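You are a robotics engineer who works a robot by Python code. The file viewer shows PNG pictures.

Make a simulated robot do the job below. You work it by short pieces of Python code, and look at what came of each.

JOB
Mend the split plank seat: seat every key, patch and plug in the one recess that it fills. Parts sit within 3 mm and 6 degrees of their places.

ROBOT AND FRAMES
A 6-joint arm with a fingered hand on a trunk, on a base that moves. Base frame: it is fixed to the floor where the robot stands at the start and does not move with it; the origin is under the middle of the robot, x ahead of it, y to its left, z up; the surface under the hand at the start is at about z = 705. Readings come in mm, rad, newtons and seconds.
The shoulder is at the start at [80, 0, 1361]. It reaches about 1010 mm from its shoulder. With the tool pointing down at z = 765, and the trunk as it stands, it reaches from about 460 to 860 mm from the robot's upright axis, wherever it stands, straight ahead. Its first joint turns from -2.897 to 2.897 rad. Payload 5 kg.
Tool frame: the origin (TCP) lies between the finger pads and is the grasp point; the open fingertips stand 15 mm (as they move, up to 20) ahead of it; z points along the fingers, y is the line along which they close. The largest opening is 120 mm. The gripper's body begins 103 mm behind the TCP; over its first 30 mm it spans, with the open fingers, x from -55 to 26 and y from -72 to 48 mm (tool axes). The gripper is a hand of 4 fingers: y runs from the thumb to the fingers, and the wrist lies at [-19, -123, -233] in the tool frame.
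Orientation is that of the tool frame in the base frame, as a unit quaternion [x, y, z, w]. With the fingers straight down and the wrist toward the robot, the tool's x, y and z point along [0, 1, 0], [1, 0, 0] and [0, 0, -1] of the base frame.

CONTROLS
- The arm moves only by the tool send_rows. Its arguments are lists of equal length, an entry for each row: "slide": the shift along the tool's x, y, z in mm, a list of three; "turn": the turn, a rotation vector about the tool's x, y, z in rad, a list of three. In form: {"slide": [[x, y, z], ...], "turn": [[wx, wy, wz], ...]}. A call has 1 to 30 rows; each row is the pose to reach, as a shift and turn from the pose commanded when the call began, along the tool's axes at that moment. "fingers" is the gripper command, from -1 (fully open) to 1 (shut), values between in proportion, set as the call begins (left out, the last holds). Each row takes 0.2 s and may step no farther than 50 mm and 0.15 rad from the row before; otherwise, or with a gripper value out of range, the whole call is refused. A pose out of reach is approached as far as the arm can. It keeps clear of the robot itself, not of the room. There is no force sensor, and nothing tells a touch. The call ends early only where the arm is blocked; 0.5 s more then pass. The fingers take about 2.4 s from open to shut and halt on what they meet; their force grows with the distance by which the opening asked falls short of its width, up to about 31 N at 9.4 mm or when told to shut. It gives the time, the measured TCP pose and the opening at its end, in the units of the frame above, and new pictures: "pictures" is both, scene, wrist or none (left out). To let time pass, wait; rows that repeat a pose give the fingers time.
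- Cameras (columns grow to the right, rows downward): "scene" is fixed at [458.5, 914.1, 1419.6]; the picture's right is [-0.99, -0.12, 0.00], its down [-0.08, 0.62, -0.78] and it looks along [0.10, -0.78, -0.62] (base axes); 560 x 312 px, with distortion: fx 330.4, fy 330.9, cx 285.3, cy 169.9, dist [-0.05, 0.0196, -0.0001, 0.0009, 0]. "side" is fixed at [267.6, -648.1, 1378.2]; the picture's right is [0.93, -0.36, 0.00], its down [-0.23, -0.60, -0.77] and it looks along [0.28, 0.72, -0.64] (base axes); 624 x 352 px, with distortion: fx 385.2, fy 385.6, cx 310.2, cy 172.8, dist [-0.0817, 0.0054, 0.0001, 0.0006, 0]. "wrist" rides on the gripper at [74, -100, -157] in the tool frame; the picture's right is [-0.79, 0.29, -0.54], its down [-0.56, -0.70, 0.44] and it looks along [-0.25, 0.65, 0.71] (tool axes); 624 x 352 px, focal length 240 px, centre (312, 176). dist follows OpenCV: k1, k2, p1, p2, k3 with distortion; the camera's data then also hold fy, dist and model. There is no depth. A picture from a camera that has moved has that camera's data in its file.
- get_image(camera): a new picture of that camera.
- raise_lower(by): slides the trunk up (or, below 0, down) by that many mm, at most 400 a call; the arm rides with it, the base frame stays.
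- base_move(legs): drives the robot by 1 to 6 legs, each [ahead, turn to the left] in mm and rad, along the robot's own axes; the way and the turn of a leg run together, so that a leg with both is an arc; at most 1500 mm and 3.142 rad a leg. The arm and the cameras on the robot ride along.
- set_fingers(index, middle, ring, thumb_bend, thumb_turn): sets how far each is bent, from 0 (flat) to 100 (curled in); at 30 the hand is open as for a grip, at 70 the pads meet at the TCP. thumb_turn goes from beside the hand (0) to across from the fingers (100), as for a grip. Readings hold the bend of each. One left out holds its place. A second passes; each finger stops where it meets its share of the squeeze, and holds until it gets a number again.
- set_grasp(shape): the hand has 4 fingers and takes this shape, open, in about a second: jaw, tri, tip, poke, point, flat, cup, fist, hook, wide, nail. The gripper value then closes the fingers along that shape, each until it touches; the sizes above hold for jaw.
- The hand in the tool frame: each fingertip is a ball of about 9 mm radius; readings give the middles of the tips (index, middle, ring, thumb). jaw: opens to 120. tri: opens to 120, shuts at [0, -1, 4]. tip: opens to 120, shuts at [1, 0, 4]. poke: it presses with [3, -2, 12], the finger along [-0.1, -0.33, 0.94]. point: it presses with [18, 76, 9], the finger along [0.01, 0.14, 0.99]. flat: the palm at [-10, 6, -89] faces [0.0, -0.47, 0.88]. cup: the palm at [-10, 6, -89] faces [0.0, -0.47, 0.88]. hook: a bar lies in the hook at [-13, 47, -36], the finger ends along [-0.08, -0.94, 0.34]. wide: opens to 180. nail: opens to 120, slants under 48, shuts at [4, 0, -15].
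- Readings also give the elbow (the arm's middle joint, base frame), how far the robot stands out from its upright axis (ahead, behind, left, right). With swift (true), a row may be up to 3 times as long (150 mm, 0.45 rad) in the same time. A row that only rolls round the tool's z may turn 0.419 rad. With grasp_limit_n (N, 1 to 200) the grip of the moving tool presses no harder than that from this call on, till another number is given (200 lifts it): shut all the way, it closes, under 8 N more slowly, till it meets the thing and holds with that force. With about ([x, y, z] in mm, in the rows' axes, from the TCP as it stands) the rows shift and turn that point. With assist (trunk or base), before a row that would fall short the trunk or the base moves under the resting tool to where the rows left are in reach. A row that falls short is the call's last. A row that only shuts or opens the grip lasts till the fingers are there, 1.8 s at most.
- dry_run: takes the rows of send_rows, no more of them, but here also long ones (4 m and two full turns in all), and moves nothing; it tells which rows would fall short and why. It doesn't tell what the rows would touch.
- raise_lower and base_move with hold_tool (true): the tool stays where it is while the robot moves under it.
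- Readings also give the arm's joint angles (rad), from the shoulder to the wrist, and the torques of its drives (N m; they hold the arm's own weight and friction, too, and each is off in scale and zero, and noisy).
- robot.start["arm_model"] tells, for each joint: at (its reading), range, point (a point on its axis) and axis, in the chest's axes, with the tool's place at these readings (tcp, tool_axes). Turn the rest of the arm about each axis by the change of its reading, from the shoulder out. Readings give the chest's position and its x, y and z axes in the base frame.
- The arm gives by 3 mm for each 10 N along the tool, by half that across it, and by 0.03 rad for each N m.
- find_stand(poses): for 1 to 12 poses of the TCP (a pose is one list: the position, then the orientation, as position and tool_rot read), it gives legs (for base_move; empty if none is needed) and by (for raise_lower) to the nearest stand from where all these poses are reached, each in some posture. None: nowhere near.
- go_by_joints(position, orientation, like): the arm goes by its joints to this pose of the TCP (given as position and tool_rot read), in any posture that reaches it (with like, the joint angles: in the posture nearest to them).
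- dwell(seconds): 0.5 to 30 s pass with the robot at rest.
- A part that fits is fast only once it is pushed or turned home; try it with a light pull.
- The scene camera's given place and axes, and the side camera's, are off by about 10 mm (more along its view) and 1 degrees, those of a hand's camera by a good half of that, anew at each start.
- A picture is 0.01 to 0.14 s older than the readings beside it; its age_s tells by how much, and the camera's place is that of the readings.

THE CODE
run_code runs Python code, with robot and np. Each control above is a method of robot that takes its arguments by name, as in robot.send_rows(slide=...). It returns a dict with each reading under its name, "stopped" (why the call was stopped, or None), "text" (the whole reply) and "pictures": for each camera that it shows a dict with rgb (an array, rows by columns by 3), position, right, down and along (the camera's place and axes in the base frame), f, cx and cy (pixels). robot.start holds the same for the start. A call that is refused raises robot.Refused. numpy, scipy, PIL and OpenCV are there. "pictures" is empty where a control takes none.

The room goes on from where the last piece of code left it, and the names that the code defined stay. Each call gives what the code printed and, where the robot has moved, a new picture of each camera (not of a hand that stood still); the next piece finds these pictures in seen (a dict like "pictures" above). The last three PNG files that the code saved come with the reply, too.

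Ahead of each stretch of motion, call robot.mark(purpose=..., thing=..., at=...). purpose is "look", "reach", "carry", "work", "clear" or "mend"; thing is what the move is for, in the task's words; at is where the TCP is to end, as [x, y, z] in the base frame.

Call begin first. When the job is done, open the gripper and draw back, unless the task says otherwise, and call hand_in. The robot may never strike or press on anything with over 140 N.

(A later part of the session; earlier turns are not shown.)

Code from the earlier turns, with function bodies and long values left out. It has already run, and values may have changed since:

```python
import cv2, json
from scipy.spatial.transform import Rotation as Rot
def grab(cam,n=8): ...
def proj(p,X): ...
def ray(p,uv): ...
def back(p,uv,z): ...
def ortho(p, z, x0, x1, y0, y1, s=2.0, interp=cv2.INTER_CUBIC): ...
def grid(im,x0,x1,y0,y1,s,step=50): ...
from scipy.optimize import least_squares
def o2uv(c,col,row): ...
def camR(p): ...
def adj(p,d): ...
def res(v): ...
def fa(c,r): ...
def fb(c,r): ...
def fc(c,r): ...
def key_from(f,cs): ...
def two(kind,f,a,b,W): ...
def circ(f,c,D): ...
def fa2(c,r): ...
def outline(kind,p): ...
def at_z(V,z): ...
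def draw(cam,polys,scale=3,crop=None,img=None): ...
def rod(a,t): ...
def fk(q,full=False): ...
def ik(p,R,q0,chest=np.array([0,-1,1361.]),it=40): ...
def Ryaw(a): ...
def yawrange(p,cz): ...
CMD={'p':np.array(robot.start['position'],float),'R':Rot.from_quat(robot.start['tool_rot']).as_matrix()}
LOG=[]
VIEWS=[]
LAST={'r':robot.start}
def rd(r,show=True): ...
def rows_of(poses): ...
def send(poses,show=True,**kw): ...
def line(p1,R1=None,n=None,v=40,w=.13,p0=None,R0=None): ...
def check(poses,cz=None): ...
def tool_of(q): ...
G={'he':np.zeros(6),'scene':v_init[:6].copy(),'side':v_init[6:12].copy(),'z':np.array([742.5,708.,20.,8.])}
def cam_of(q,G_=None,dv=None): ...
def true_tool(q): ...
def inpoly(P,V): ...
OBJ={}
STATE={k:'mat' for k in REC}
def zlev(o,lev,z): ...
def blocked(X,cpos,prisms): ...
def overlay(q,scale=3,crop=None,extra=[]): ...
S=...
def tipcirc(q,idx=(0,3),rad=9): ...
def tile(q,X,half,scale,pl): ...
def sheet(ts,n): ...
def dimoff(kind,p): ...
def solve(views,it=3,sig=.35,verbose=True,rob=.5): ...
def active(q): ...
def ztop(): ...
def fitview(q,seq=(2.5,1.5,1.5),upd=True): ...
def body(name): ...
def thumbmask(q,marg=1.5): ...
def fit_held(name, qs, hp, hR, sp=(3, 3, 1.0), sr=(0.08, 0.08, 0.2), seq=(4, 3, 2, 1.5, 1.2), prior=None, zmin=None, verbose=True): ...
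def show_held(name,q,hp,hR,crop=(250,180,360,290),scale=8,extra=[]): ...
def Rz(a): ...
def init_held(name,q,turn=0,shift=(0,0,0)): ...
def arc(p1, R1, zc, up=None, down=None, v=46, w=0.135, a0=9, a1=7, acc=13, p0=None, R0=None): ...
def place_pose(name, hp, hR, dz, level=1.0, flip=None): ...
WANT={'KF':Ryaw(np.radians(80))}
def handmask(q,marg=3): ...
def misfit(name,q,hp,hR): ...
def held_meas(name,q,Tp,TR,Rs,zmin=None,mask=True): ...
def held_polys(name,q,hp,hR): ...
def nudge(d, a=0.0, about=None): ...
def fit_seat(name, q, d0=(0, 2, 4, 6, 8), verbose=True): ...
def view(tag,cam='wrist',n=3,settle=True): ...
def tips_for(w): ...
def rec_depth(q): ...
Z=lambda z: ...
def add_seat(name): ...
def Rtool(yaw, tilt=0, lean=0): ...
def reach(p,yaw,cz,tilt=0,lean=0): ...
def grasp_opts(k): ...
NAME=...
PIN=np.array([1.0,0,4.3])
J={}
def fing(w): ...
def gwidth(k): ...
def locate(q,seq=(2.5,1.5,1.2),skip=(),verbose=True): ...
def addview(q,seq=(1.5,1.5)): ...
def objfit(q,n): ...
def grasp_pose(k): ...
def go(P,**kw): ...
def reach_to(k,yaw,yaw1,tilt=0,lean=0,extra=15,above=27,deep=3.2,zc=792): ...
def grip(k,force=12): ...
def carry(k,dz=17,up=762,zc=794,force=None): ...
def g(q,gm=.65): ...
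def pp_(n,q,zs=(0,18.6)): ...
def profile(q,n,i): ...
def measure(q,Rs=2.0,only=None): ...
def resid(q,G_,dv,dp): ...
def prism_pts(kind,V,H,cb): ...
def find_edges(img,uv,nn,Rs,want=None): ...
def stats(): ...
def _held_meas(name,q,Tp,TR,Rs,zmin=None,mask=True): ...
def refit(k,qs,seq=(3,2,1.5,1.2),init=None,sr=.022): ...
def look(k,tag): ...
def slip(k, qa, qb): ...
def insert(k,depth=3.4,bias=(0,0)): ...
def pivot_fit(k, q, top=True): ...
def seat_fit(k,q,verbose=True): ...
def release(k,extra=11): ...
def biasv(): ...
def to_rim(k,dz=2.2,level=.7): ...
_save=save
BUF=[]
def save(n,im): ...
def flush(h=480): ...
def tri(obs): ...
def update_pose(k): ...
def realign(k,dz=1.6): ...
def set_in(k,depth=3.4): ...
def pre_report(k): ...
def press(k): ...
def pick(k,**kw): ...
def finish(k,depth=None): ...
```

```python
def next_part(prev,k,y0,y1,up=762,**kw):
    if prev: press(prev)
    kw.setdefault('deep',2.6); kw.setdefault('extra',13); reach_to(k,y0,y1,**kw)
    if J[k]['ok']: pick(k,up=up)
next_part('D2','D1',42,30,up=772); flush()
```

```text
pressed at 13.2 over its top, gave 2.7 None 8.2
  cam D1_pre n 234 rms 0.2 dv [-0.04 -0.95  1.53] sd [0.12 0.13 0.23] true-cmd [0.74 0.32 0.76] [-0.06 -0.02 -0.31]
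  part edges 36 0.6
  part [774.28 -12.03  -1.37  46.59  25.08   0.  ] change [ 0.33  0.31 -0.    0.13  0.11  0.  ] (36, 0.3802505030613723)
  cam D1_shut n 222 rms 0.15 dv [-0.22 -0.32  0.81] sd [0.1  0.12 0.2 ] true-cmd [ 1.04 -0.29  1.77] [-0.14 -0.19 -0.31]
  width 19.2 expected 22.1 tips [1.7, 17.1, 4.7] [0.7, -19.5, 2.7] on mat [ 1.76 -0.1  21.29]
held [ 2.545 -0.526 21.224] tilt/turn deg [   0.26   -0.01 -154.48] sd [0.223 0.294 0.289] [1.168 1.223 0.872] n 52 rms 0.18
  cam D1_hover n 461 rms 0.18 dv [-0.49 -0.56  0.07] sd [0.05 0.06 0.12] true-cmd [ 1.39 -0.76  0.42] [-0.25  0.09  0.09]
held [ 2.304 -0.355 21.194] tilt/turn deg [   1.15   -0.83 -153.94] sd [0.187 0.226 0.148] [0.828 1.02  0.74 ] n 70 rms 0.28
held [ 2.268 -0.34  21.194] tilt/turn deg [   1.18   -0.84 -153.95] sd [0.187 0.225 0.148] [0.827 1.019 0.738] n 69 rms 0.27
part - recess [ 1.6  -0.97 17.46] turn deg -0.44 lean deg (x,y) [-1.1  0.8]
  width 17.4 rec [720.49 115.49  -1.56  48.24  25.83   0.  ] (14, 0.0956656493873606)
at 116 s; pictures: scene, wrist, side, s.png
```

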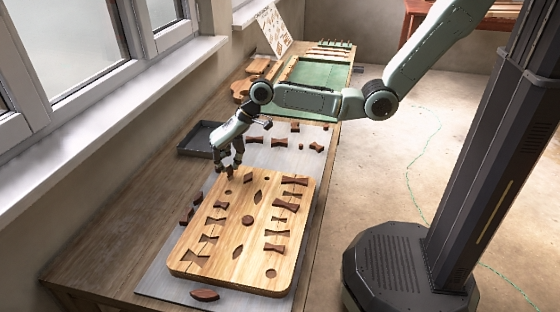

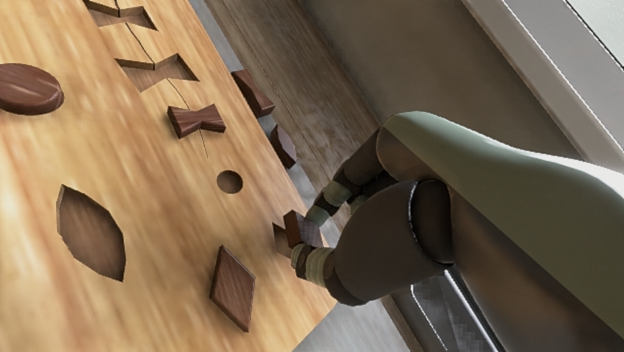

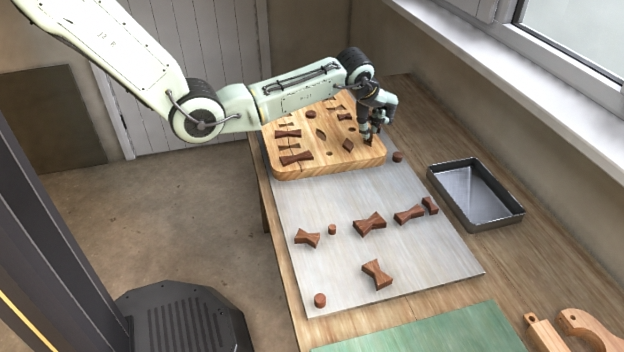

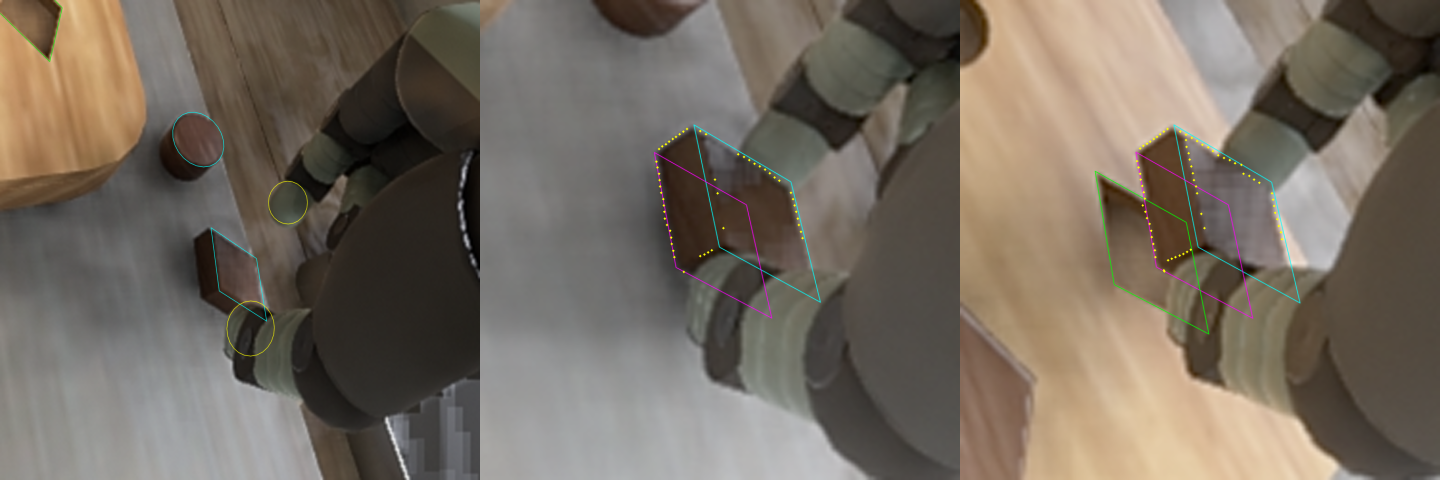

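```python
print(set_in('D1',None)); flush(420)
```

```text
cam D1_rim n 451 rms 0.18 dv [ 0.62 -0.14 -2.07] sd [0.05 0.06 0.13] true-cmd [ 1.14 -0.4   1.01] [-0.34  0.01 -0.11]
part - recess [0.09 0.06 2.79] turn deg -0.2 lean deg (x,y) [-0.4  0.3]
  slip px [0.02, 0.03, 0.02] torque 22.7 9.78
part - recess [0.09 0.06 2.79] turn deg -0.2 lean deg (x,y) [-0.4  0.3]
  cam D1_in n 475 rms 0.21 dv [ 0.42 -0.54 -0.24] sd [0.05 0.06 0.12] true-cmd [ 1.5  -0.64  2.28] [-0.36 -0.1  -0.29]
part - recess [ 0.76 -0.41 -3.93] turn deg -0.17 lean deg (x,y) [-0.5  0.3]
  slip px [-0.05, -0.01, -0.05] torque 23.49 9.49
  cam D1_rel n 468 rms 0.2 dv [ 0.4  -0.65 -0.15] sd [0.05 0.06 0.13] true-cmd [ 1.3  -0.89  2.11] [-0.29 -0.22 -0.33]
part - recess [-0.03  0.03 -8.8 ] turn deg 0.11 lean deg (x,y) [2.4 0.1]
  score 0.62 at depth 8.0 SEATED
True
at 119 s; pictures: scene, wrist, side, s.png
```

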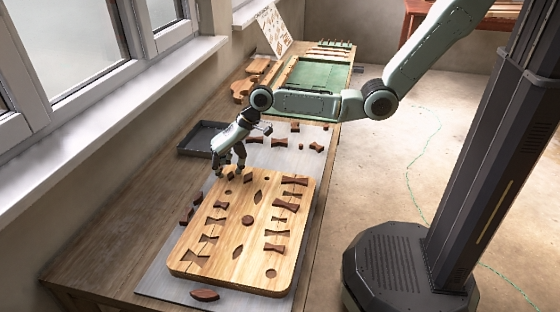

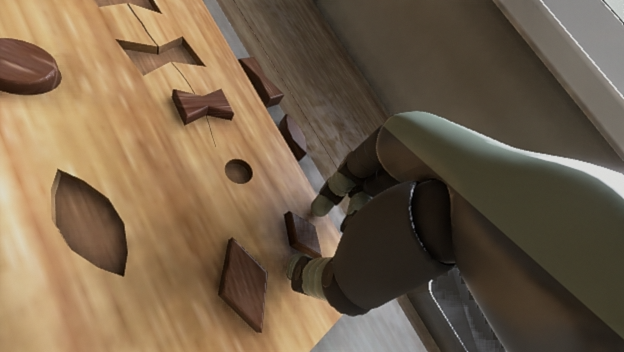

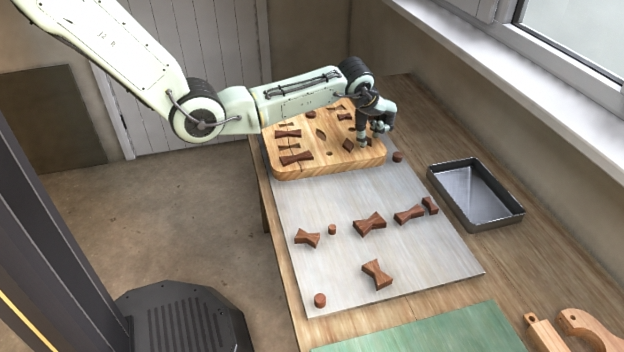

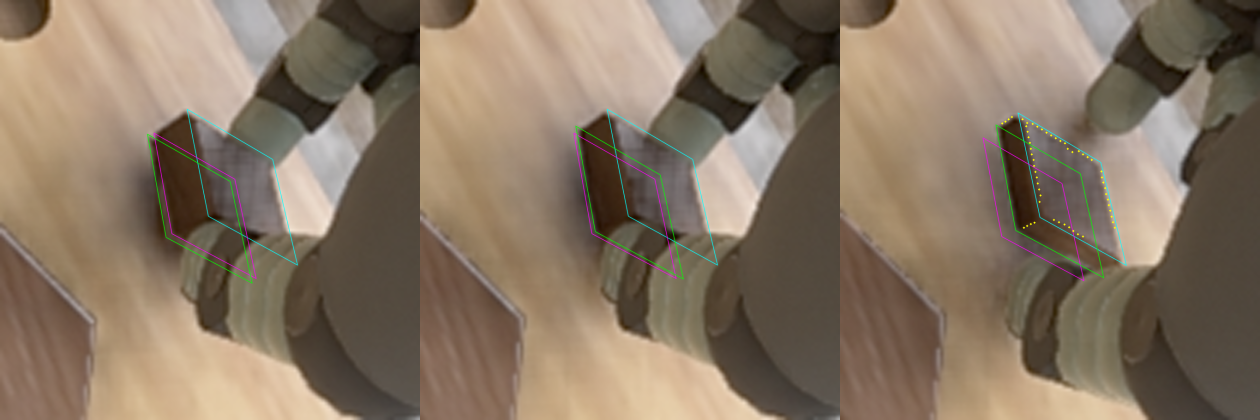

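```python
next_part('D1','C1',5,35,deep=3.2); flush()
```

```text
pressed at 14.3 over its top, gave 3.8 None 0.0
  cam C1_pre n 290 rms 0.23 dv [ 1.74  0.98 -0.64] sd [0.08 0.06 0.11] true-cmd [1.09 0.18 0.79] [-0.21 -0.16 -0.08]
  part edges 19 0.3
at 124 s; pictures: scene, wrist, side, s.png
```

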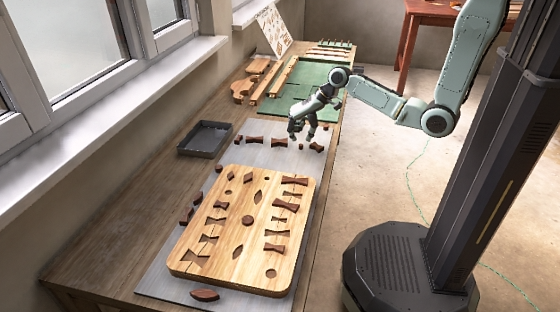

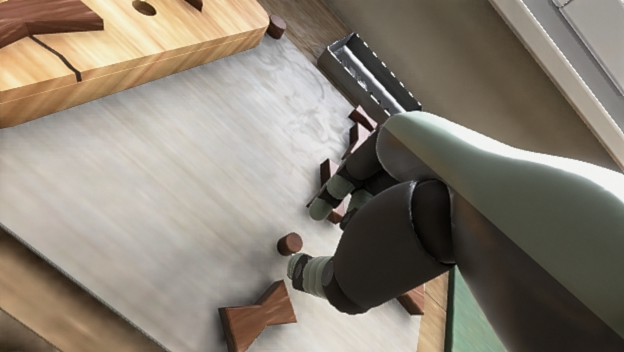

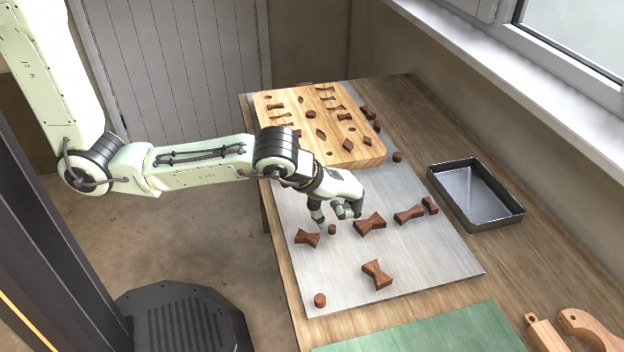

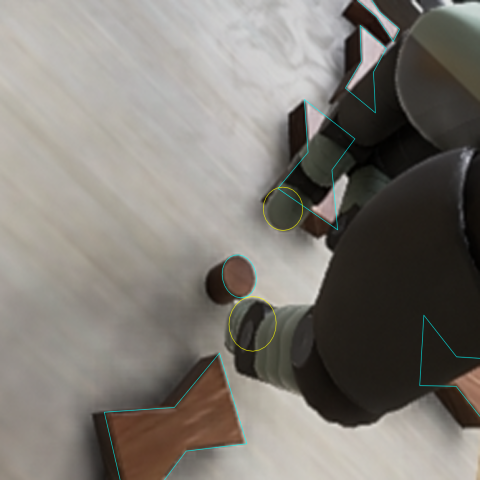

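```python
def pdist(P,V):
    a=V; e=np.roll(V,-1,0)-V; t=np.clip(((P-a)*e).sum(1)/(e*e).sum(1),0,1); d=np.linalg.norm(a+e*t[:,None]-P,axis=1).min()
    return -d if inpoly(P[None],V)[0] else d
def clearance(k,yaw,where='p',extra=13,w=None):
    c=OBJ[where+k]['p'][:2]; y=np.array([np.cos(np.radians(yaw)),np.sin(np.radians(yaw))]); h=(gwidth(k)+extra)/2+9.5; out=[]
    for s,off in((1,0),(-1,1.5)):
        P=c+s*y*(h+off); ds=[(round(pdist(P,outline(OBJ[n]['kind'],OBJ[n]['p']))-10.5,1),n) for n in OBJ if OBJ[n]['name']!=k and ((n[0]=='p' and where=='p' and STATE[OBJ[n]['name']]=='mat') or (n[0]=='s' and where=='r'))]
        out.append(min(ds) if ds else None)
    return out
for y in(5,40,50,60): print(y,clearance('C1',y),clearance('C1',y,'r'))
print('C2',[clearance('C2',y) for y in(-10,20)],clearance('C2',30,'r'))
j=J['C1']; j['yaw']=52; WANT['C1']=Rtool(60); pg,Rg=grasp_pose('C1')
go(line(pg+[0,0,22],Rg,w=.14)); q=view('C1_pre'); locate(q,skip=('pC1',)); measure(q,2); print(objfit(q,'pC1')); j['pre']=q; j['ok']=objfit(q,'pC1')[1]<1
if j['ok']: pick('C1')
flush(560)
```

```text
5 [(np.float64(15.2), 'pKD'), (np.float64(-4.5), 'pKH')] [(np.float64(11.7), 'sD2'), (np.float64(11.7), 'sKI')]
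40 [(np.float64(24.5), 'pKD'), (np.float64(5.1), 'pKH')] [(np.float64(15.4), 'sD2'), (np.float64(18.5), 'sKI')]
50 [(np.float64(28.7), 'pKD'), (np.float64(9.7), 'pKH')] [(np.float64(18.8), 'sD2'), (np.float64(22.5), 'sKI')]
60 [(np.float64(33.0), 'pKD'), (np.float64(14.3), 'pKH')] [(np.float64(22.7), 'sD2'), (np.float64(26.9), 'sKI')]
C2 [[(np.float64(76.1), 'pKG'), (np.float64(126.4), 'pKH')], [(np.float64(75.2), 'pKG'), (np.float64(129.7), 'pKG')]] [(np.float64(21.7), 'sKB'), (np.float64(20.4), 'sD2')]
  cam C1_pre n 329 rms 0.17 dv [-0.07  0.72  1.19] sd [0.09 0.08 0.24] true-cmd [1.07 0.19 0.49] [ 0.05 -0.42 -0.16]
(20, 0.272958698411685)
  cam C1_shut n 281 rms 0.17 dv [-0.   -0.57  0.01] sd [0.08 0.1  0.25] true-cmd [ 1.05 -0.23  0.36] [ 0.15 -0.32 -0.3 ]
  width 15.5 expected 17.9 tips [2.0, 15.7, 3.7] [-0.1, -15.7, 2.4] on mat [ 1.31  0.22 20.16]
held [ 0.641  0.755 20.202] tilt/turn deg [  1.43  -0.53 141.69] sd [0.183 0.292 0.294] [1.268 0.85  0.06 ] n 53 rms 0.16
  cam C1_hover n 724 rms 0.15 dv [ 0.13 -1.42 -0.69] sd [0.04 0.05 0.1 ] true-cmd [ 0.41 -0.97  0.72] [ 0.01  0.08 -0.23]
held [ 0.983  0.747 19.977] tilt/turn deg [  1.44  -0.84 141.7 ] sd [0.151 0.213 0.149] [0.999 0.867 0.058] n 53 rms 0.17
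held [ 1.051  0.712 19.978] tilt/turn deg [  1.43  -0.86 141.7 ] sd [0.151 0.214 0.149] [0.991 0.856 0.057] n 52 rms 0.17
part - recess [-0.1  -0.65 17.93] turn deg 7.99 lean deg (x,y) [-0.7 -0.2]
  width 14.0 rec [601.79 106.72  -0.    18.58  18.     0.  ] (7, 0.09108353938253178)
at 131 s; pictures: scene, wrist, side, s.png
```

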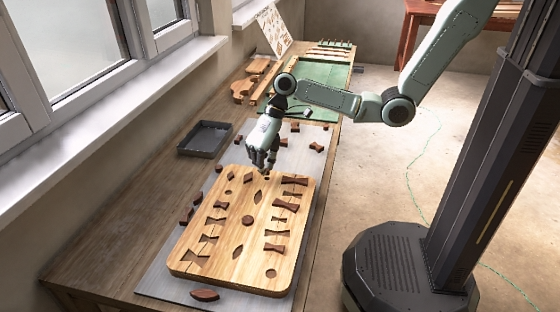

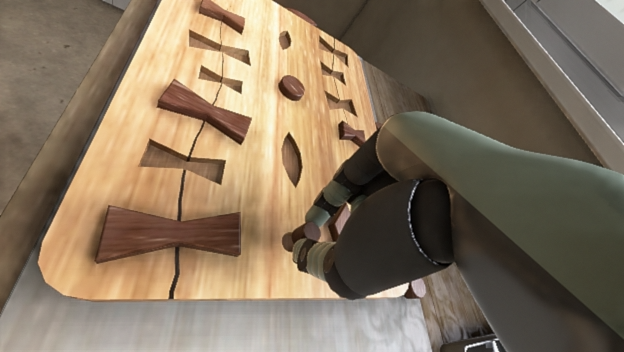

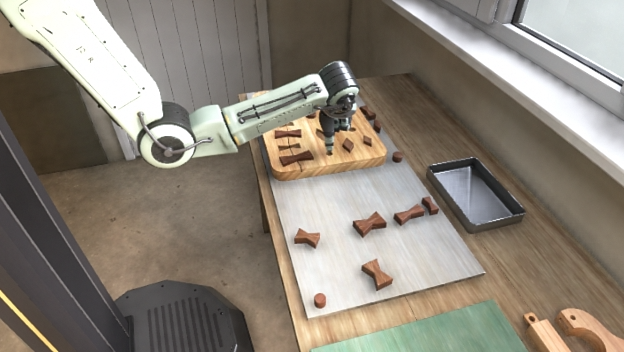

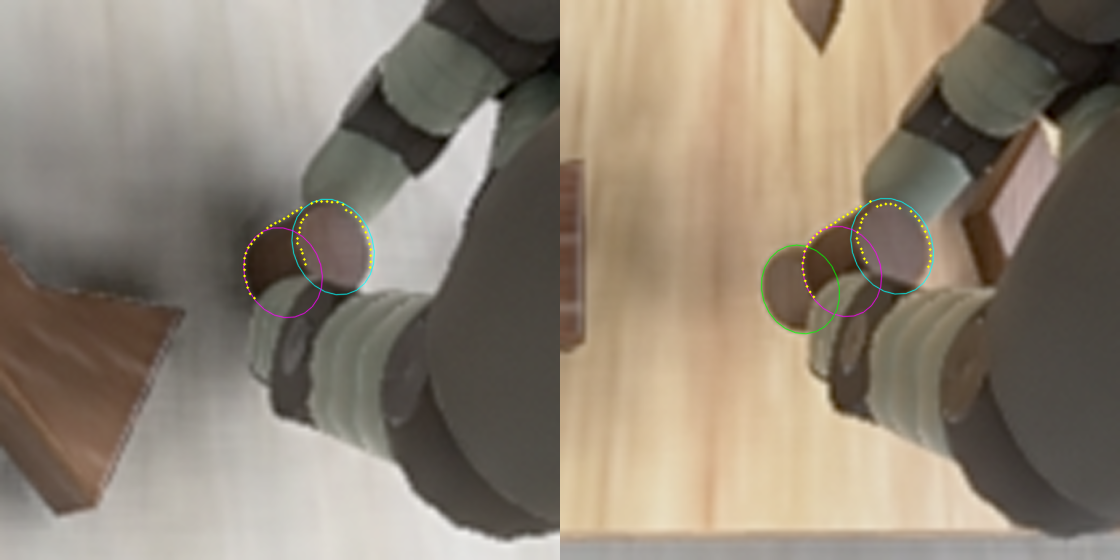

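```python
_reach_to=reach_to
def reach_to(k,y0,y1,**kw):
    c=clearance(k,y0,extra=kw.get('extra',13)); c2=clearance(k,y1,'r',extra=11); print('  clearance',c,c2)
    assert all(x is None or x[0]>2.5 for x in c+c2)
    q=_reach_to(k,y0,y1,**kw)
    if not J[k]['ok']:
        n,e=objfit(q,'p'+k); J[k]['ok']=n>=15 and e<.8
    return q
if set_in('C1',None):
    del BUF[:-1]; next_part('C1','C2',0,35,deep=3.2)
flush(400)
```

```text
cam C1_rim n 719 rms 0.13 dv [-0.04  0.2   0.79] sd [0.03 0.04 0.09] true-cmd [ 1.01 -0.29  1.2 ] [ 0.15 -0.23 -0.09]
part - recess [1.22 0.58 2.73] turn deg 8.5 lean deg (x,y) [-0.8 -0.2]
  slip px [nan, 0.07, -0.06] torque 18.39 9.02
part - recess [1.22 0.58 2.73] turn deg 8.5 lean deg (x,y) [-0.8 -0.2]
  cam C1_in n 720 rms 0.12 dv [ 0.63 -0.44  0.31] sd [0.03 0.04 0.08] true-cmd [1.3  0.14 2.02] [ 0.19 -0.27 -0.14]
part - recess [ 0.69  0.51 -3.15] turn deg 8.46 lean deg (x,y) [-0.8 -0.2]
  slip px [nan, -0.33, -1.26] torque 18.17 8.79
not sure that it is in, room 3.277537474113366
at 132 s; pictures: scene, wrist, side, s.png
```

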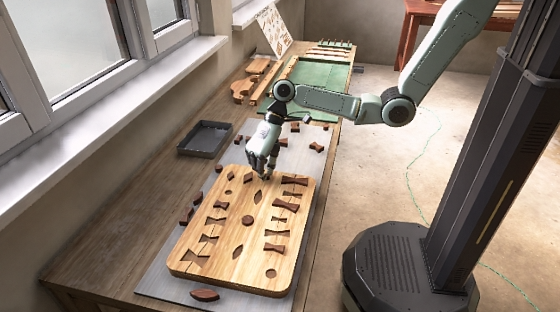

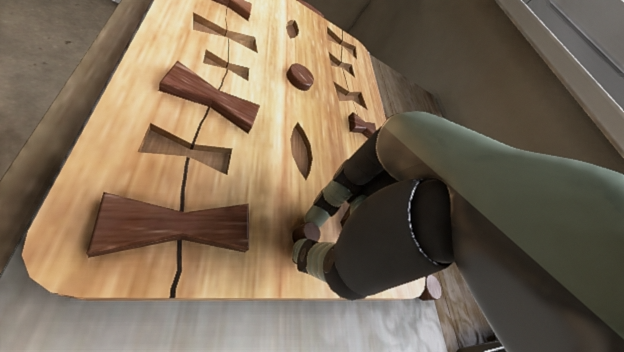

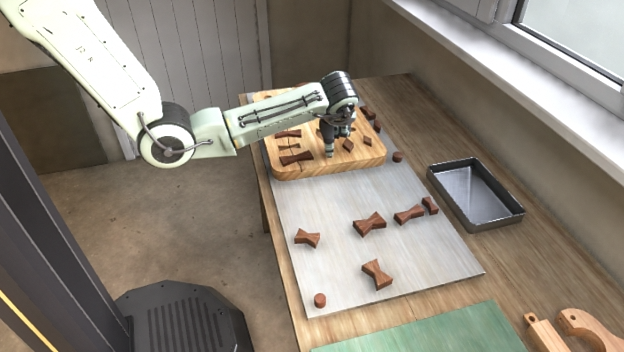

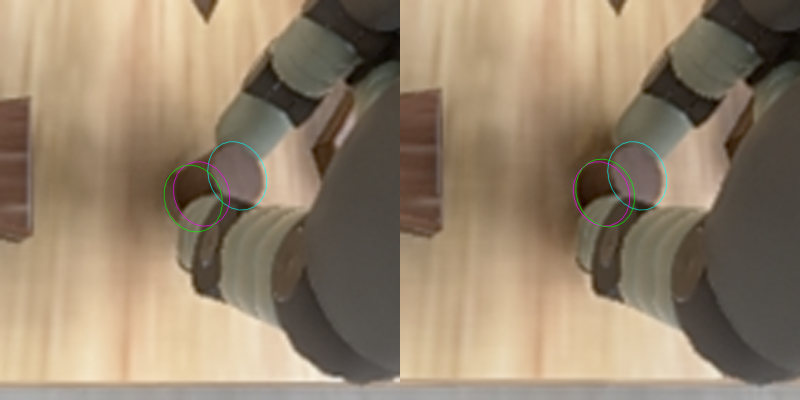

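```python
j=J['C1']; vs=[v for v in VIEWS if v['tag'] in('C1_rim','C1_in')]
h,R=fit_held('C1',[vs[1]],j['hp'],j['hR'],sp=(1,1,.3),sr=(.06,.1,.001),seq=(2,1.5,1.2)); misfit('C1',vs[1],h,R)
_save('s.png',np.vstack([show_held('C1',v,j['hp'],j['hR'],(283,210,333,254),9) for v in vs])); print([l['fingertips'] for l in LOG[-2:]],[l['joint torques'] for l in LOG[-2:]])
```

```text
held [ 1.811  0.678 20.027] tilt/turn deg [ -3.42  -4.11 141.77] sd [0.574 0.592 0.293] [2.241 2.269 0.145] n 32 rms 0.61
part - recess [ 0.01  0.86 -3.19] turn deg 8.39 lean deg (x,y) [ 1.8 -5.5]
[[[2.7, 16.7, 4.9], [-11.1, -3.1, -69.1], [-32.6, -4.8, -76.3], [-0.1, -15.7, 2.4]], [[1.7, 15.2, 4.8], [-11.1, -3.1, -69.1], [-32.6, -4.8, -76.3], [-0.1, -15.7, 2.4]]] [[-0.66, 18.39, 0.45, 9.02, 1.47, 0.66, -0.03], [-0.21, 18.17, 0.81, 8.79, 1.03, 0.75, -0.03]]
at 132 s; pictures: s.png
```

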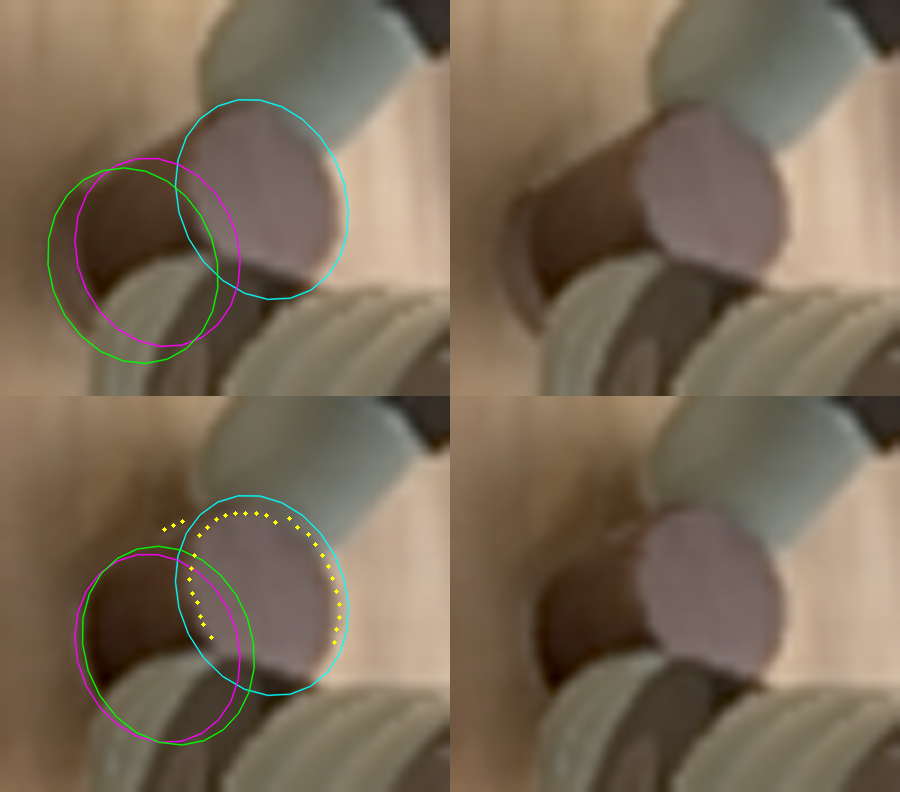

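```python
if release('C1'): next_part('C1','C2',0,35,deep=3.2)
flush(400)
```

```text
cam C1_rel n 724 rms 0.13 dv [ 0.08 -0.14  0.64] sd [0.03 0.04 0.08] true-cmd [ 0.72 -0.14  2.03] [ 0.33 -0.36 -0.1 ]
part - recess [-0.04  0.04 -8.73] turn deg 0.01 lean deg (x,y) [0.8 0.8]
  score 0.72 at depth 8.5 SEATED
  pressed at 14.1 over its top, gave 4.6 None 0.0
  clearance [(np.float64(76.4), 'pKG'), (np.float64(130.2), 'pKG')] [(np.float64(20.2), 'sKB'), (np.float64(20.0), 'sD2')]
  cam C2_pre n 294 rms 0.25 dv [ 0.26 -0.36 -0.53] sd [0.16 0.17 0.23] true-cmd [-0.17 -0.55  0.19] [0.2  0.04 0.14]
  part edges 23 0.2
  cam C2_shut n 304 rms 0.29 dv [ 0.7  -1.27  0.06] sd [0.14 0.19 0.23] true-cmd [ 0.7  -0.12  0.69] [-0.1   0.06  0.12]
  width 18.9 expected 22.9 tips [1.6, 19.0, 4.7] [-0.2, -18.1, 2.8] on mat [ 0.61 -0.84 20.81]
held [ 0.162  0.516 20.845] tilt/turn deg [ 1.08  0.59 90.13] sd [0.188 0.296 0.287] [1.353 0.947 0.06 ] n 53 rms 0.17
  cam C2_hover n 504 rms 0.2 dv [-0.07 -0.19  0.56] sd [0.05 0.05 0.08] true-cmd [ 1.8  -0.52  0.4 ] [-0.25 -0.04  0.15]
held [-0.042  0.654 20.651] tilt/turn deg [ 1.6  -0.18 90.13] sd [0.18  0.23  0.148] [1.049 0.988 0.058] n 56 rms 0.27
held [-0.059  0.645 20.649] tilt/turn deg [ 1.57 -0.13 90.13] sd [0.182 0.233 0.149] [1.054 0.989 0.058] n 55 rms 0.27
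part - recess [ 1.99 -0.69 17.62] turn deg 35.01 lean deg (x,y) [-1.   0.7]
  width 18.9 rec [708.72 189.2    0.    23.64  23.     0.  ] (8, 0.07896682208979333)
at 145 s; pictures: scene, wrist, side, s.png
```

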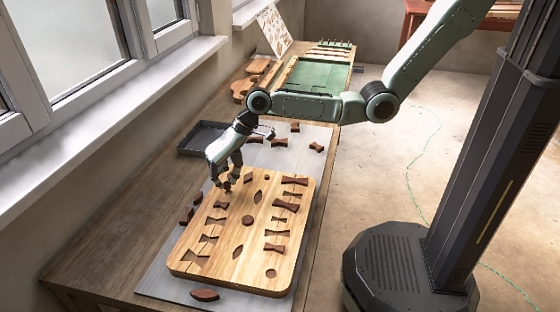

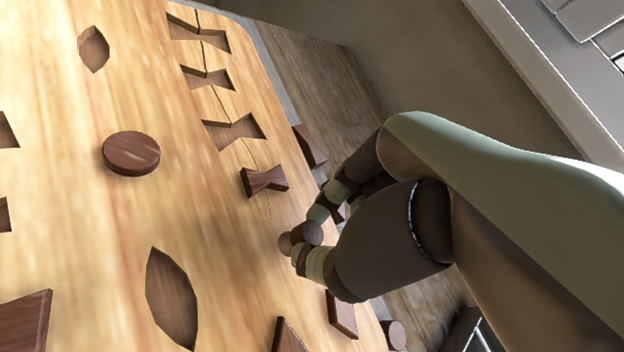

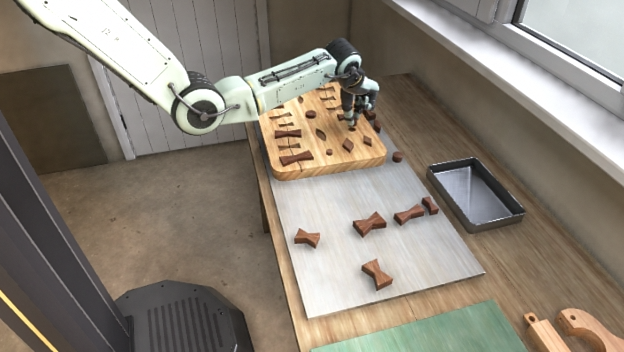

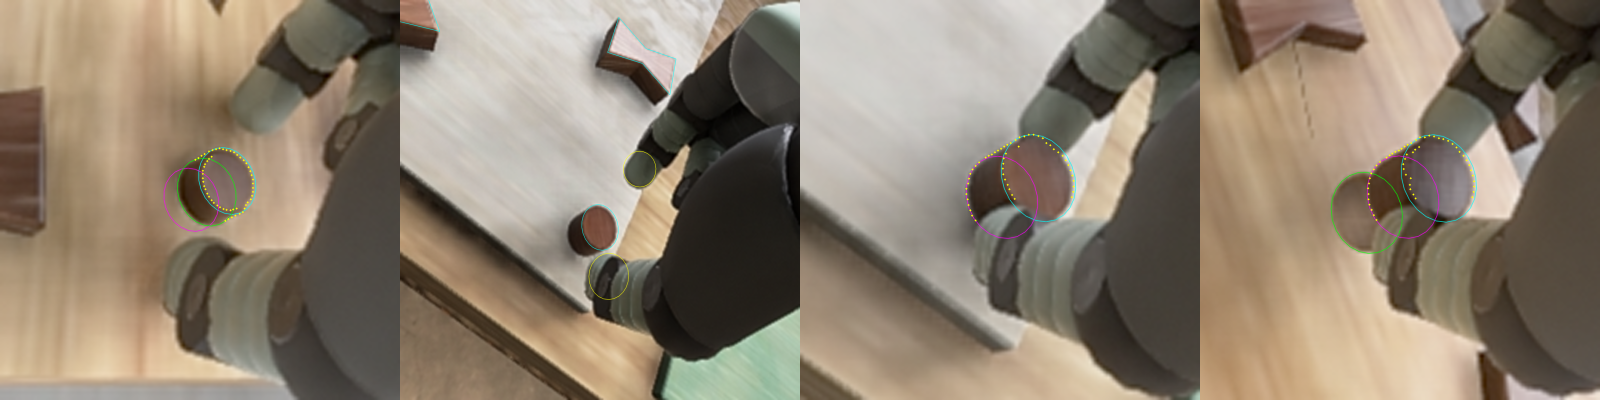

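```python
def finish(k,depth=None):
    j=J[k]; room=-(CMD['R']@(j['hp']-PIN))[2]-12.4; depth=room+.7
    d,a=insert(k,depth,biasv()[:2]); s=np.array(slip(k,j['hover'],j['last'])); s=np.nanmax(np.abs(s)) if OBJ['p'+k]['kind']!='circ' else np.nanmax(s[:2])
    if d[2]>-max(room-1.1,1.4) or s>.8: print('not sure that it is in, room',room); return False
    return release(k)
print(set_in('C2',None)); del BUF[:-1]; flush(400)
```

```text
cam C2_rim n 489 rms 0.17 dv [0.05 0.5  0.75] sd [0.05 0.05 0.07] true-cmd [ 2.18 -0.58  0.28] [-0.11 -0.22 -0.21]
part - recess [ 0.82 -0.15  2.04] turn deg 34.51 lean deg (x,y) [-0.5  0.2]
  slip px [0.01, -0.01, 0.03] torque 24.4 10.32
part - recess [ 0.82 -0.15  2.04] turn deg 34.51 lean deg (x,y) [-0.5  0.2]
  cam C2_in n 488 rms 0.18 dv [1.1  0.78 0.75] sd [0.05 0.05 0.07] true-cmd [ 1.9  -0.55  0.87] [-0.07 -0.31 -0.22]
part - recess [ 0.13 -0.05 -4.08] turn deg 34.5 lean deg (x,y) [-0.6  0.2]
  slip px [0.1, 0.02, -0.08] torque 22.69 9.43
  cam C2_rel n 490 rms 0.18 dv [1.12 0.67 0.57] sd [0.04 0.05 0.07] true-cmd [ 1.25 -0.82  0.39] [-0.12 -0.2  -0.22]
part - recess [-0.06 -0.01 -8.68] turn deg 0.02 lean deg (x,y) [0.7 0.9]
  score 0.62 at depth 8.5 SEATED
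True
at 149 s; pictures: scene, wrist, side, s.png
```

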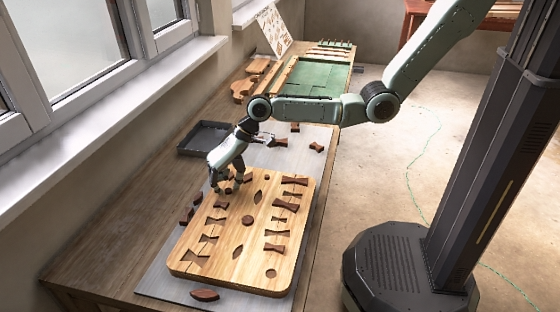

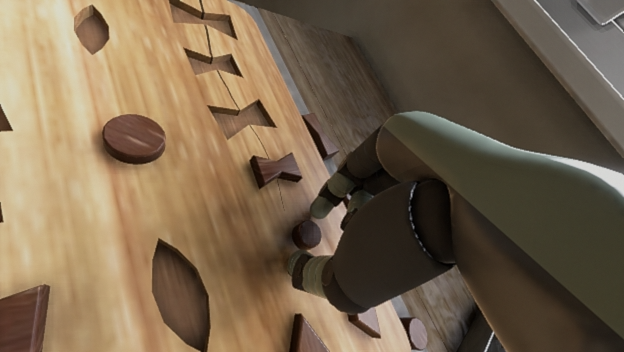

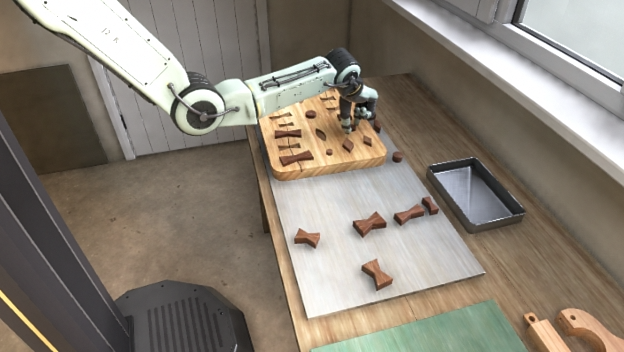

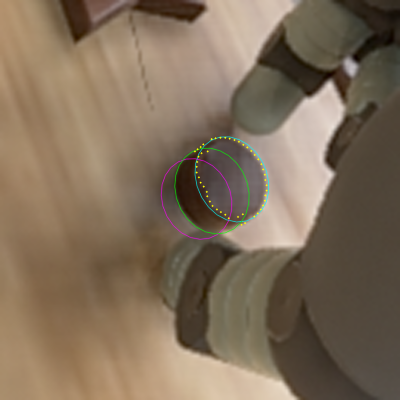

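```python
def simpath(k,y0,y1,tilt,cz):
    a=np.r_[OBJ['p'+k]['p'][:2],736]; b=np.r_[OBJ['r'+k]['p'][:2],785]; m0,q=reach(a,y0,cz,tilt)
    if m0<0: return -1,0
    P=arc(b,Rtool(y1,tilt),794,up=765,down=787,a0=8,a1=8,p0=a,R0=Rtool(y0,tilt))+[(b-[0,0,20],Rtool(y1,tilt))]; ms=[m0]
    for p,R in P:
        q,e,m=ik(p,R,q,np.array([0,-1,cz])); ms.append(min(m,q[3]-.25) if e<1e-3 else -1)
    return round(min(ms),2),len(P)
for k,y0,y1,tls in[('KC',96,95,(10,15,22)),('KC',-84,95,(0,)),('KA',-3,86,(0,)),('KH',51,87,(0,8,14)),('KG',7,94,(0,8,14)),('KD',-82,77,(8,15,22)),('KD',98,77,(22,)),('KJ',5,82,(0,6)),('C3',65,65,(0,)),('L1',-13,-14,(0,)),('L2',91,0,(15,22))]:
    for tl in tls: print(k,y0,y1,tl,[simpath(k,y0,y1,tl,cz)[0] for cz in(1360,1300,1260,1220)],clearance(k,y0),clearance(k,y1,'r'))
v=[v for v in VIEWS if v['tag']=='KB_rim'][0]; o=OBJ['rL2']['p']; c=cam_of(v); c['rgb']=v['rgb']
im=ortho(c,G['z'][0],o[0]-18,o[0]+18,o[1]-42,o[1]+42,12); V=outline('lens',o); pts_=np.c_[(o[1]+42-V[:,1])*12,(o[0]+18-V[:,0])*12]
im=np.clip(im,0,255).astype(np.uint8)
for p_ in pts_: cv2.circle(im,(int(p_[0]),int(p_[1])),2,(0,255,0),-1)
_save('s.png',im); print(o,OBJ['rL1']['p'])
```

```text
KC 96 95 10 [-1, np.float64(0.15), np.float64(0.07), np.float64(-0.01)] [(np.float64(46.6), 'pKA'), (np.float64(37.9), 'pKA')] [(np.float64(15.8), 'sKF'), (np.float64(57.7), 'sC4')]
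KC 96 95 15 [-1, np.float64(0.18), np.float64(0.1), np.float64(0.03)] [(np.float64(46.6), 'pKA'), (np.float64(37.9), 'pKA')] [(np.float64(15.8), 'sKF'), (np.float64(57.7), 'sC4')]
KC 96 95 22 [np.float64(0.28), np.float64(0.24), np.float64(0.16), np.float64(0.09)] [(np.float64(46.6), 'pKA'), (np.float64(37.9), 'pKA')] [(np.float64(15.8), 'sKF'), (np.float64(57.7), 'sC4')]
KC -84 95 0 [np.float64(0.48), np.float64(0.35), np.float64(0.26), np.float64(0.18)] [(np.float64(37.8), 'pKA'), (np.float64(46.6), 'pKA')] [(np.float64(15.8), 'sKF'), (np.float64(57.7), 'sC4')]
KA -3 86 0 [np.float64(0.48), np.float64(0.34), np.float64(0.26), np.float64(0.17)] [(np.float64(39.1), 'pKC'), (np.float64(-3.8), 'pKC')] [(np.float64(54.3), 'sKE'), (np.float64(15.1), 'sKE')]
KH 51 87 0 [-1, -1, np.float64(-0.01), np.float64(-0.09)] [(np.float64(86.4), 'pKD'), (np.float64(117.9), 'pKD')] [(np.float64(106.9), 'sC4'), (np.float64(74.0), 'sC4')]
KH 51 87 8 [-1, np.float64(0.18), np.float64(0.09), np.float64(-0.01)] [(np.float64(86.4), 'pKD'), (np.float64(117.9), 'pKD')] [(np.float64(106.9), 'sC4'), (np.float64(74.0), 'sC4')]
KH 51 87 14 [np.float64(0.32), np.float64(0.27), np.float64(0.17), np.float64(0.06)] [(np.float64(86.4), 'pKD'), (np.float64(117.9), 'pKD')] [(np.float64(106.9), 'sC4'), (np.float64(74.0), 'sC4')]
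KG 7 94 0 [-1, -1, np.float64(0.29), np.float64(0.2)] [(np.float64(86.9), 'pKD'), (np.float64(102.4), 'pKD')] [(np.float64(59.1), 'sKB'), (np.float64(15.0), 'sKB')]
KG 7 94 8 [np.float64(0.07), np.float64(0.46), np.float64(0.36), np.float64(0.27)] [(np.float64(86.9), 'pKD'), (np.float64(102.4), 'pKD')] [(np.float64(59.1), 'sKB'), (np.float64(15.0), 'sKB')]
KG 7 94 14 [np.float64(0.43), np.float64(0.53), np.float64(0.43), np.float64(0.33)] [(np.float64(86.9), 'pKD'), (np.float64(102.4), 'pKD')] [(np.float64(59.1), 'sKB'), (np.float64(15.0), 'sKB')]
KD -82 77 8 [-1, -1, np.float64(0.1), np.float64(0.02)] [(np.float64(53.2), 'pKC'), (np.float64(62.0), 'pKC')] [(np.float64(171.0), 'sC4'), (np.float64(123.0), 'sC4')]
KD -82 77 15 [-1, np.float64(0.13), np.float64(0.05), np.float64(-0.02)] [(np.float64(53.2), 'pKC'), (np.float64(62.0), 'pKC')] [(np.float64(171.0), 'sC4'), (np.float64(123.0), 'sC4')]
KD -82 77 22 [np.float64(0.14), np.float64(0.08), np.float64(0.01), -1] [(np.float64(53.2), 'pKC'), (np.float64(62.0), 'pKC')] [(np.float64(171.0), 'sC4'), (np.float64(123.0), 'sC4')]
KD 98 77 22 [np.float64(0.14), np.float64(0.1), np.float64(0.02), np.float64(-0.04)] [(np.float64(61.3), 'pKC'), (np.float64(53.2), 'pKC')] [(np.float64(171.0), 'sC4'), (np.float64(123.0), 'sC4')]
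KJ 5 82 0 [-1, np.float64(0.23), np.float64(0.14), np.float64(0.05)] [(np.float64(49.8), 'pL1'), (np.float64(44.4), 'pL1')] [(np.float64(15.5), 'sKE'), (np.float64(17.8), 'sKI')]
KJ 5 82 6 [-1, np.float64(0.16), np.float64(0.2), np.float64(0.11)] [(np.float64(49.8), 'pL1'), (np.float64(44.4), 'pL1')] [(np.float64(15.5), 'sKE'), (np.float64(17.8), 'sKI')]
C3 65 65 0 [-1, np.float64(0.14), np.float64(0.42), np.float64(0.36)] [(np.float64(91.5), 'pL1'), (np.float64(131.8), 'pKA')] [(np.float64(81.7), 'sKF'), (np.float64(20.9), 'sKF')]
L1 -13 -14 0 [np.float64(0.16), np.float64(0.56), np.float64(0.47), np.float64(0.39)] [(np.float64(45.5), 'pKJ'), (np.float64(38.4), 'pKJ')] [(np.float64(76.0), 'sC4'), (np.float64(31.1), 'sKF')]
L2 91 0 15 [-1, -1, -1, np.float64(0.33)] [(np.float64(255.0), 'pKJ'), (np.float64(203.6), 'pKJ')] [(np.float64(48.0), 'sD2'), (np.float64(16.1), 'sKE')]
L2 91 0 22 [-1, -1, np.float64(0.39), np.float64(0.32)] [(np.float64(255.0), 'pKJ'), (np.float64(203.6), 'pKJ')] [(np.float64(48.0), 'sD2'), (np.float64(16.1), 'sKE')]
[614.096 197.72   -1.579  71.892  25.413   0.   ] [627.67  407.45   -1.821  55.251  20.708   0.   ]
at 149 s; pictures: s.png
```

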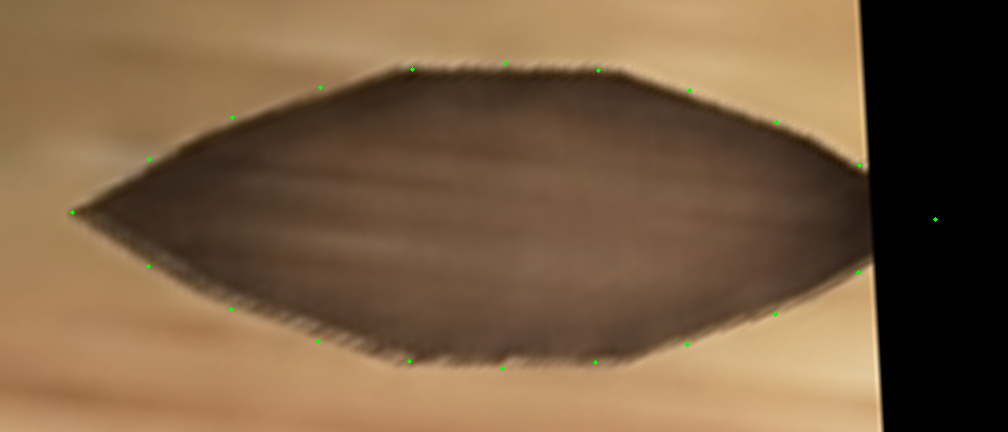

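```python
BOAT=[.268,.68,.55]; _outline=outline
def outline(kind,p):
    if kind!='lens': return _outline(kind,p)
    a,b,h=BOAT; U=np.array([[1,0],[b,h],[a,1],[-a,1],[-b,h],[-1,0]])*[p[3]/2,p[4]/2]; U=np.stack([U[:-1],(U[:-1]+U[1:])/2],1).reshape(-1,2); V=np.r_[U,-U]
    c,s=np.cos(p[2]),np.sin(p[2]); return V@np.array([[c,s],[-s,c]])+p[:2]
def boatfit():
    vs=[v for v in S if v['cam']=='wrist']
    for v in vs: measure(v,1.5)
    solve(S,1,verbose=False); sub=[dict(v,M=[m for m in v['M'] if m[0] in('rL1','rL2')]) for v in vs]; sub=[v for v in sub if v['M']]
    def f(x):
        BOAT[:]=x[:3]; OBJ['rL1']['p'][3:5]=x[3:5]; OBJ['rL2']['p'][3:5]=x[5:7]
        return np.concatenate([resid(v,G,v['dv'],np.zeros(6))*np.concatenate([r[:,7] for n,r in v['M']]) for v in sub])
    s=least_squares(f,np.r_[BOAT,OBJ['rL1']['p'][3:5],OBJ['rL2']['p'][3:5]],loss='soft_l1',f_scale=.2); print(s.x,np.median(np.abs(f(s.x)))*1.48)
for v in S:
    if v['cam']!='wrist': measure(v,1.5)
boatfit(); boatfit(); solve(S,1,verbose=False); print(G['z'],G['he'])
def fit_held(name,qs,hp,hR,sp=(3,3,1.),sr=(.08,.08,.2),seq=(4,3,2,1.5,1.2),prior=None,zmin=None,verbose=True):
    pp,pR=(hp.copy(),hR.copy()) if prior is None else prior
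    Wm=Ryaw(0).T@Rtool(0,J[name]['tilt'],J[name]['lean']) if name in J else np.eye(3)
    tools=[true_tool(q) for q in qs]; cams=[cam_of(q) for q in qs]
    for Rs in seq:
        Ms=[held_meas(name,q,p+R@hp,R@hR,Rs,zmin) for q,(p,R) in zip(qs,tools)]
        def rs(x,raw=False):
            h=hp+x[:3]; Rr=Rot.from_rotvec(x[3:]).as_matrix()@hR; out=[]
            for M,c,(p,R) in zip(Ms,cams,tools):
                e=((proj(c,(M[:,:3]@Rr.T+h)@R.T+p)-M[:,3:5])*M[:,5:7]).sum(1)
                out.append(e if raw else M[:,7]*np.sign(e)*np.sqrt(np.log1p((e/(.3*Rs))**2))*.3*Rs/.4)
            if raw: return out
            return np.r_[np.concatenate(out),Wm@(h-pp)/sp,Wm@Rot.from_matrix(Rr@pR.T).as_rotvec()/sr]
        s=least_squares(rs,np.zeros(6),x_scale=[1,1,1,.03,.03,.03]); e=np.concatenate(rs(s.x,True)); hp=hp+s.x[:3]; hR=Rot.from_rotvec(s.x[3:]).as_matrix()@hR
    for q,M in zip(qs,Ms): q['HM']=M
    L=Wm@hR
    if verbose: print('held',hp.round(2),'tilt/turn',np.degrees([np.arcsin(L[0,2]),np.arcsin(L[1,2]),np.arctan2(L[1,0],L[0,0])]).round(1),'n',len(e),'rms',(np.median(np.abs(e))*1.48).round(2))
    return hp,hR
def place_pose(name,hp,hR,dz,level=1.0):
    ro=OBJ['r'+name]
    if ro['kind']=='circ': R=WANT[name]; R=Rot.from_rotvec(np.cross(R@hR[:,2],[0,0,1])).as_matrix()@R
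    else: R=min([Rz(ro['p'][2]+k*np.pi)@hR.T for k in(0,1)],key=lambda R:Rot.from_matrix(R@WANT[name].T).magnitude())
    yw=np.degrees(np.arctan2(R[1,1],R[0,1])); zw=Rtool(yw,J[name]['tilt'],J[name]['lean'])[:,2]
    R=Rot.from_rotvec(np.cross(R[:,2],zw)*(1-level)).as_matrix()@R
    return np.r_[ro['p'][:2],G['z'][0]+dz]-R@hp,R
def confirm(k):
    o=OBJ['p'+k]; q=view(k+'_pre'); locate(q,skip=('p'+k,)); measure(q,2.5); n,e=objfit(q,'p'+k); old=o['p'].copy(); print('  part edges',n,round(e,2))
    J[k]['pre']=q; J[k]['ok']=n>=15 and e<1.1
    if J[k]['ok']: addview(q,(2,1.5,1.5)); print('  part',o['p'].round(2),'change',(o['p']-old).round(2)[:3])
    save('a.png',overlay(q,5,(170,110,420,340),tipcirc(q)))
press('C2')
k='KH'; y0,y1=min(grasp_opts(k),key=lambda y:abs(y[0]-51)+abs(y[1]-87)); J[k]=dict(yaw=y0,th=OBJ['pKH']['p'][2],tilt=10,lean=0,deep=3.0,open=gwidth(k)+13); WANT[k]=Rtool(y1,10)
pg,Rg=grasp_pose(k); robot.mark(purpose='reach',thing=NAME[k],at=pg.tolist())
P=arc(pg+[0,0,127],Rg,pg[2]+127,up=CMD['p'][2]+12,a0=10,a1=10); print(check(P))
sl,tu=rows_of(P); d=robot.dry_run(slide=sl,turn=tu)['text']; print(d)
if d.startswith('every row'):
    go(P,fingers=fing(J[k]['open'])); r=robot.raise_lower(by=-100); CMD['p']=CMD['p']-[0,0,100]; rd(r); confirm(k); flush(500)
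```

```text
[ 0.249  0.692  0.551 56.875 20.308 73.369 24.953] 0.08343419427213503
[ 0.249  0.693  0.554 56.781 20.318 73.246 24.939] 0.0753740059785843
[747.811 716.487  19.188   8.27    0.108   0.403] [ 0.752 -7.207  6.89  -0.013 -0.004 -0.007]
  pressed at 15.7 over its top, gave 5.2 None 0.0
(np.float64(0.162), np.float64(0.15), array([ 0.65, -0.01,  0.  ,  2.12,  0.67, -1.85, -1.32]))
every row is in reach
fingertips at the last pose, as now bent (base frame): [[454.0, -122.0, 858.0], [449.0, -132.0, 924.0], [461.0, -148.0, 936.0], [446.0, -136.0, 861.0]]
t 155.9 pos [449.7, -127.6, 765.5] err [-0.8  0.4  1.4] rot err [-0.    -0.008  0.   ] w 28.2 stop None 
   tips [[1.3, 23.2, 4.7], [-11.3, -3.9, -56.4], [-33.4, -8.7, -66.7], [-0.4, -25.6, 3.0]] q [0.653, -0.007, 0.0, 2.126, 0.674, -1.845, -1.319] chest [1.1, -1.2, 1261.3]
  cam KH_pre n 251 rms 0.15 dv [-0.67 -0.32  0.24] sd [0.31 0.28 0.19] true-cmd [0.39 1.17 0.83] [-0.08 -0.4  -0.01]
  part edges 64 0.92
  part [ 450.31 -127.76   -0.68   48.     32.74   14.22] change [-0.01  0.06  0.  ]
at 156 s; pictures: scene, wrist, side, s.png
```

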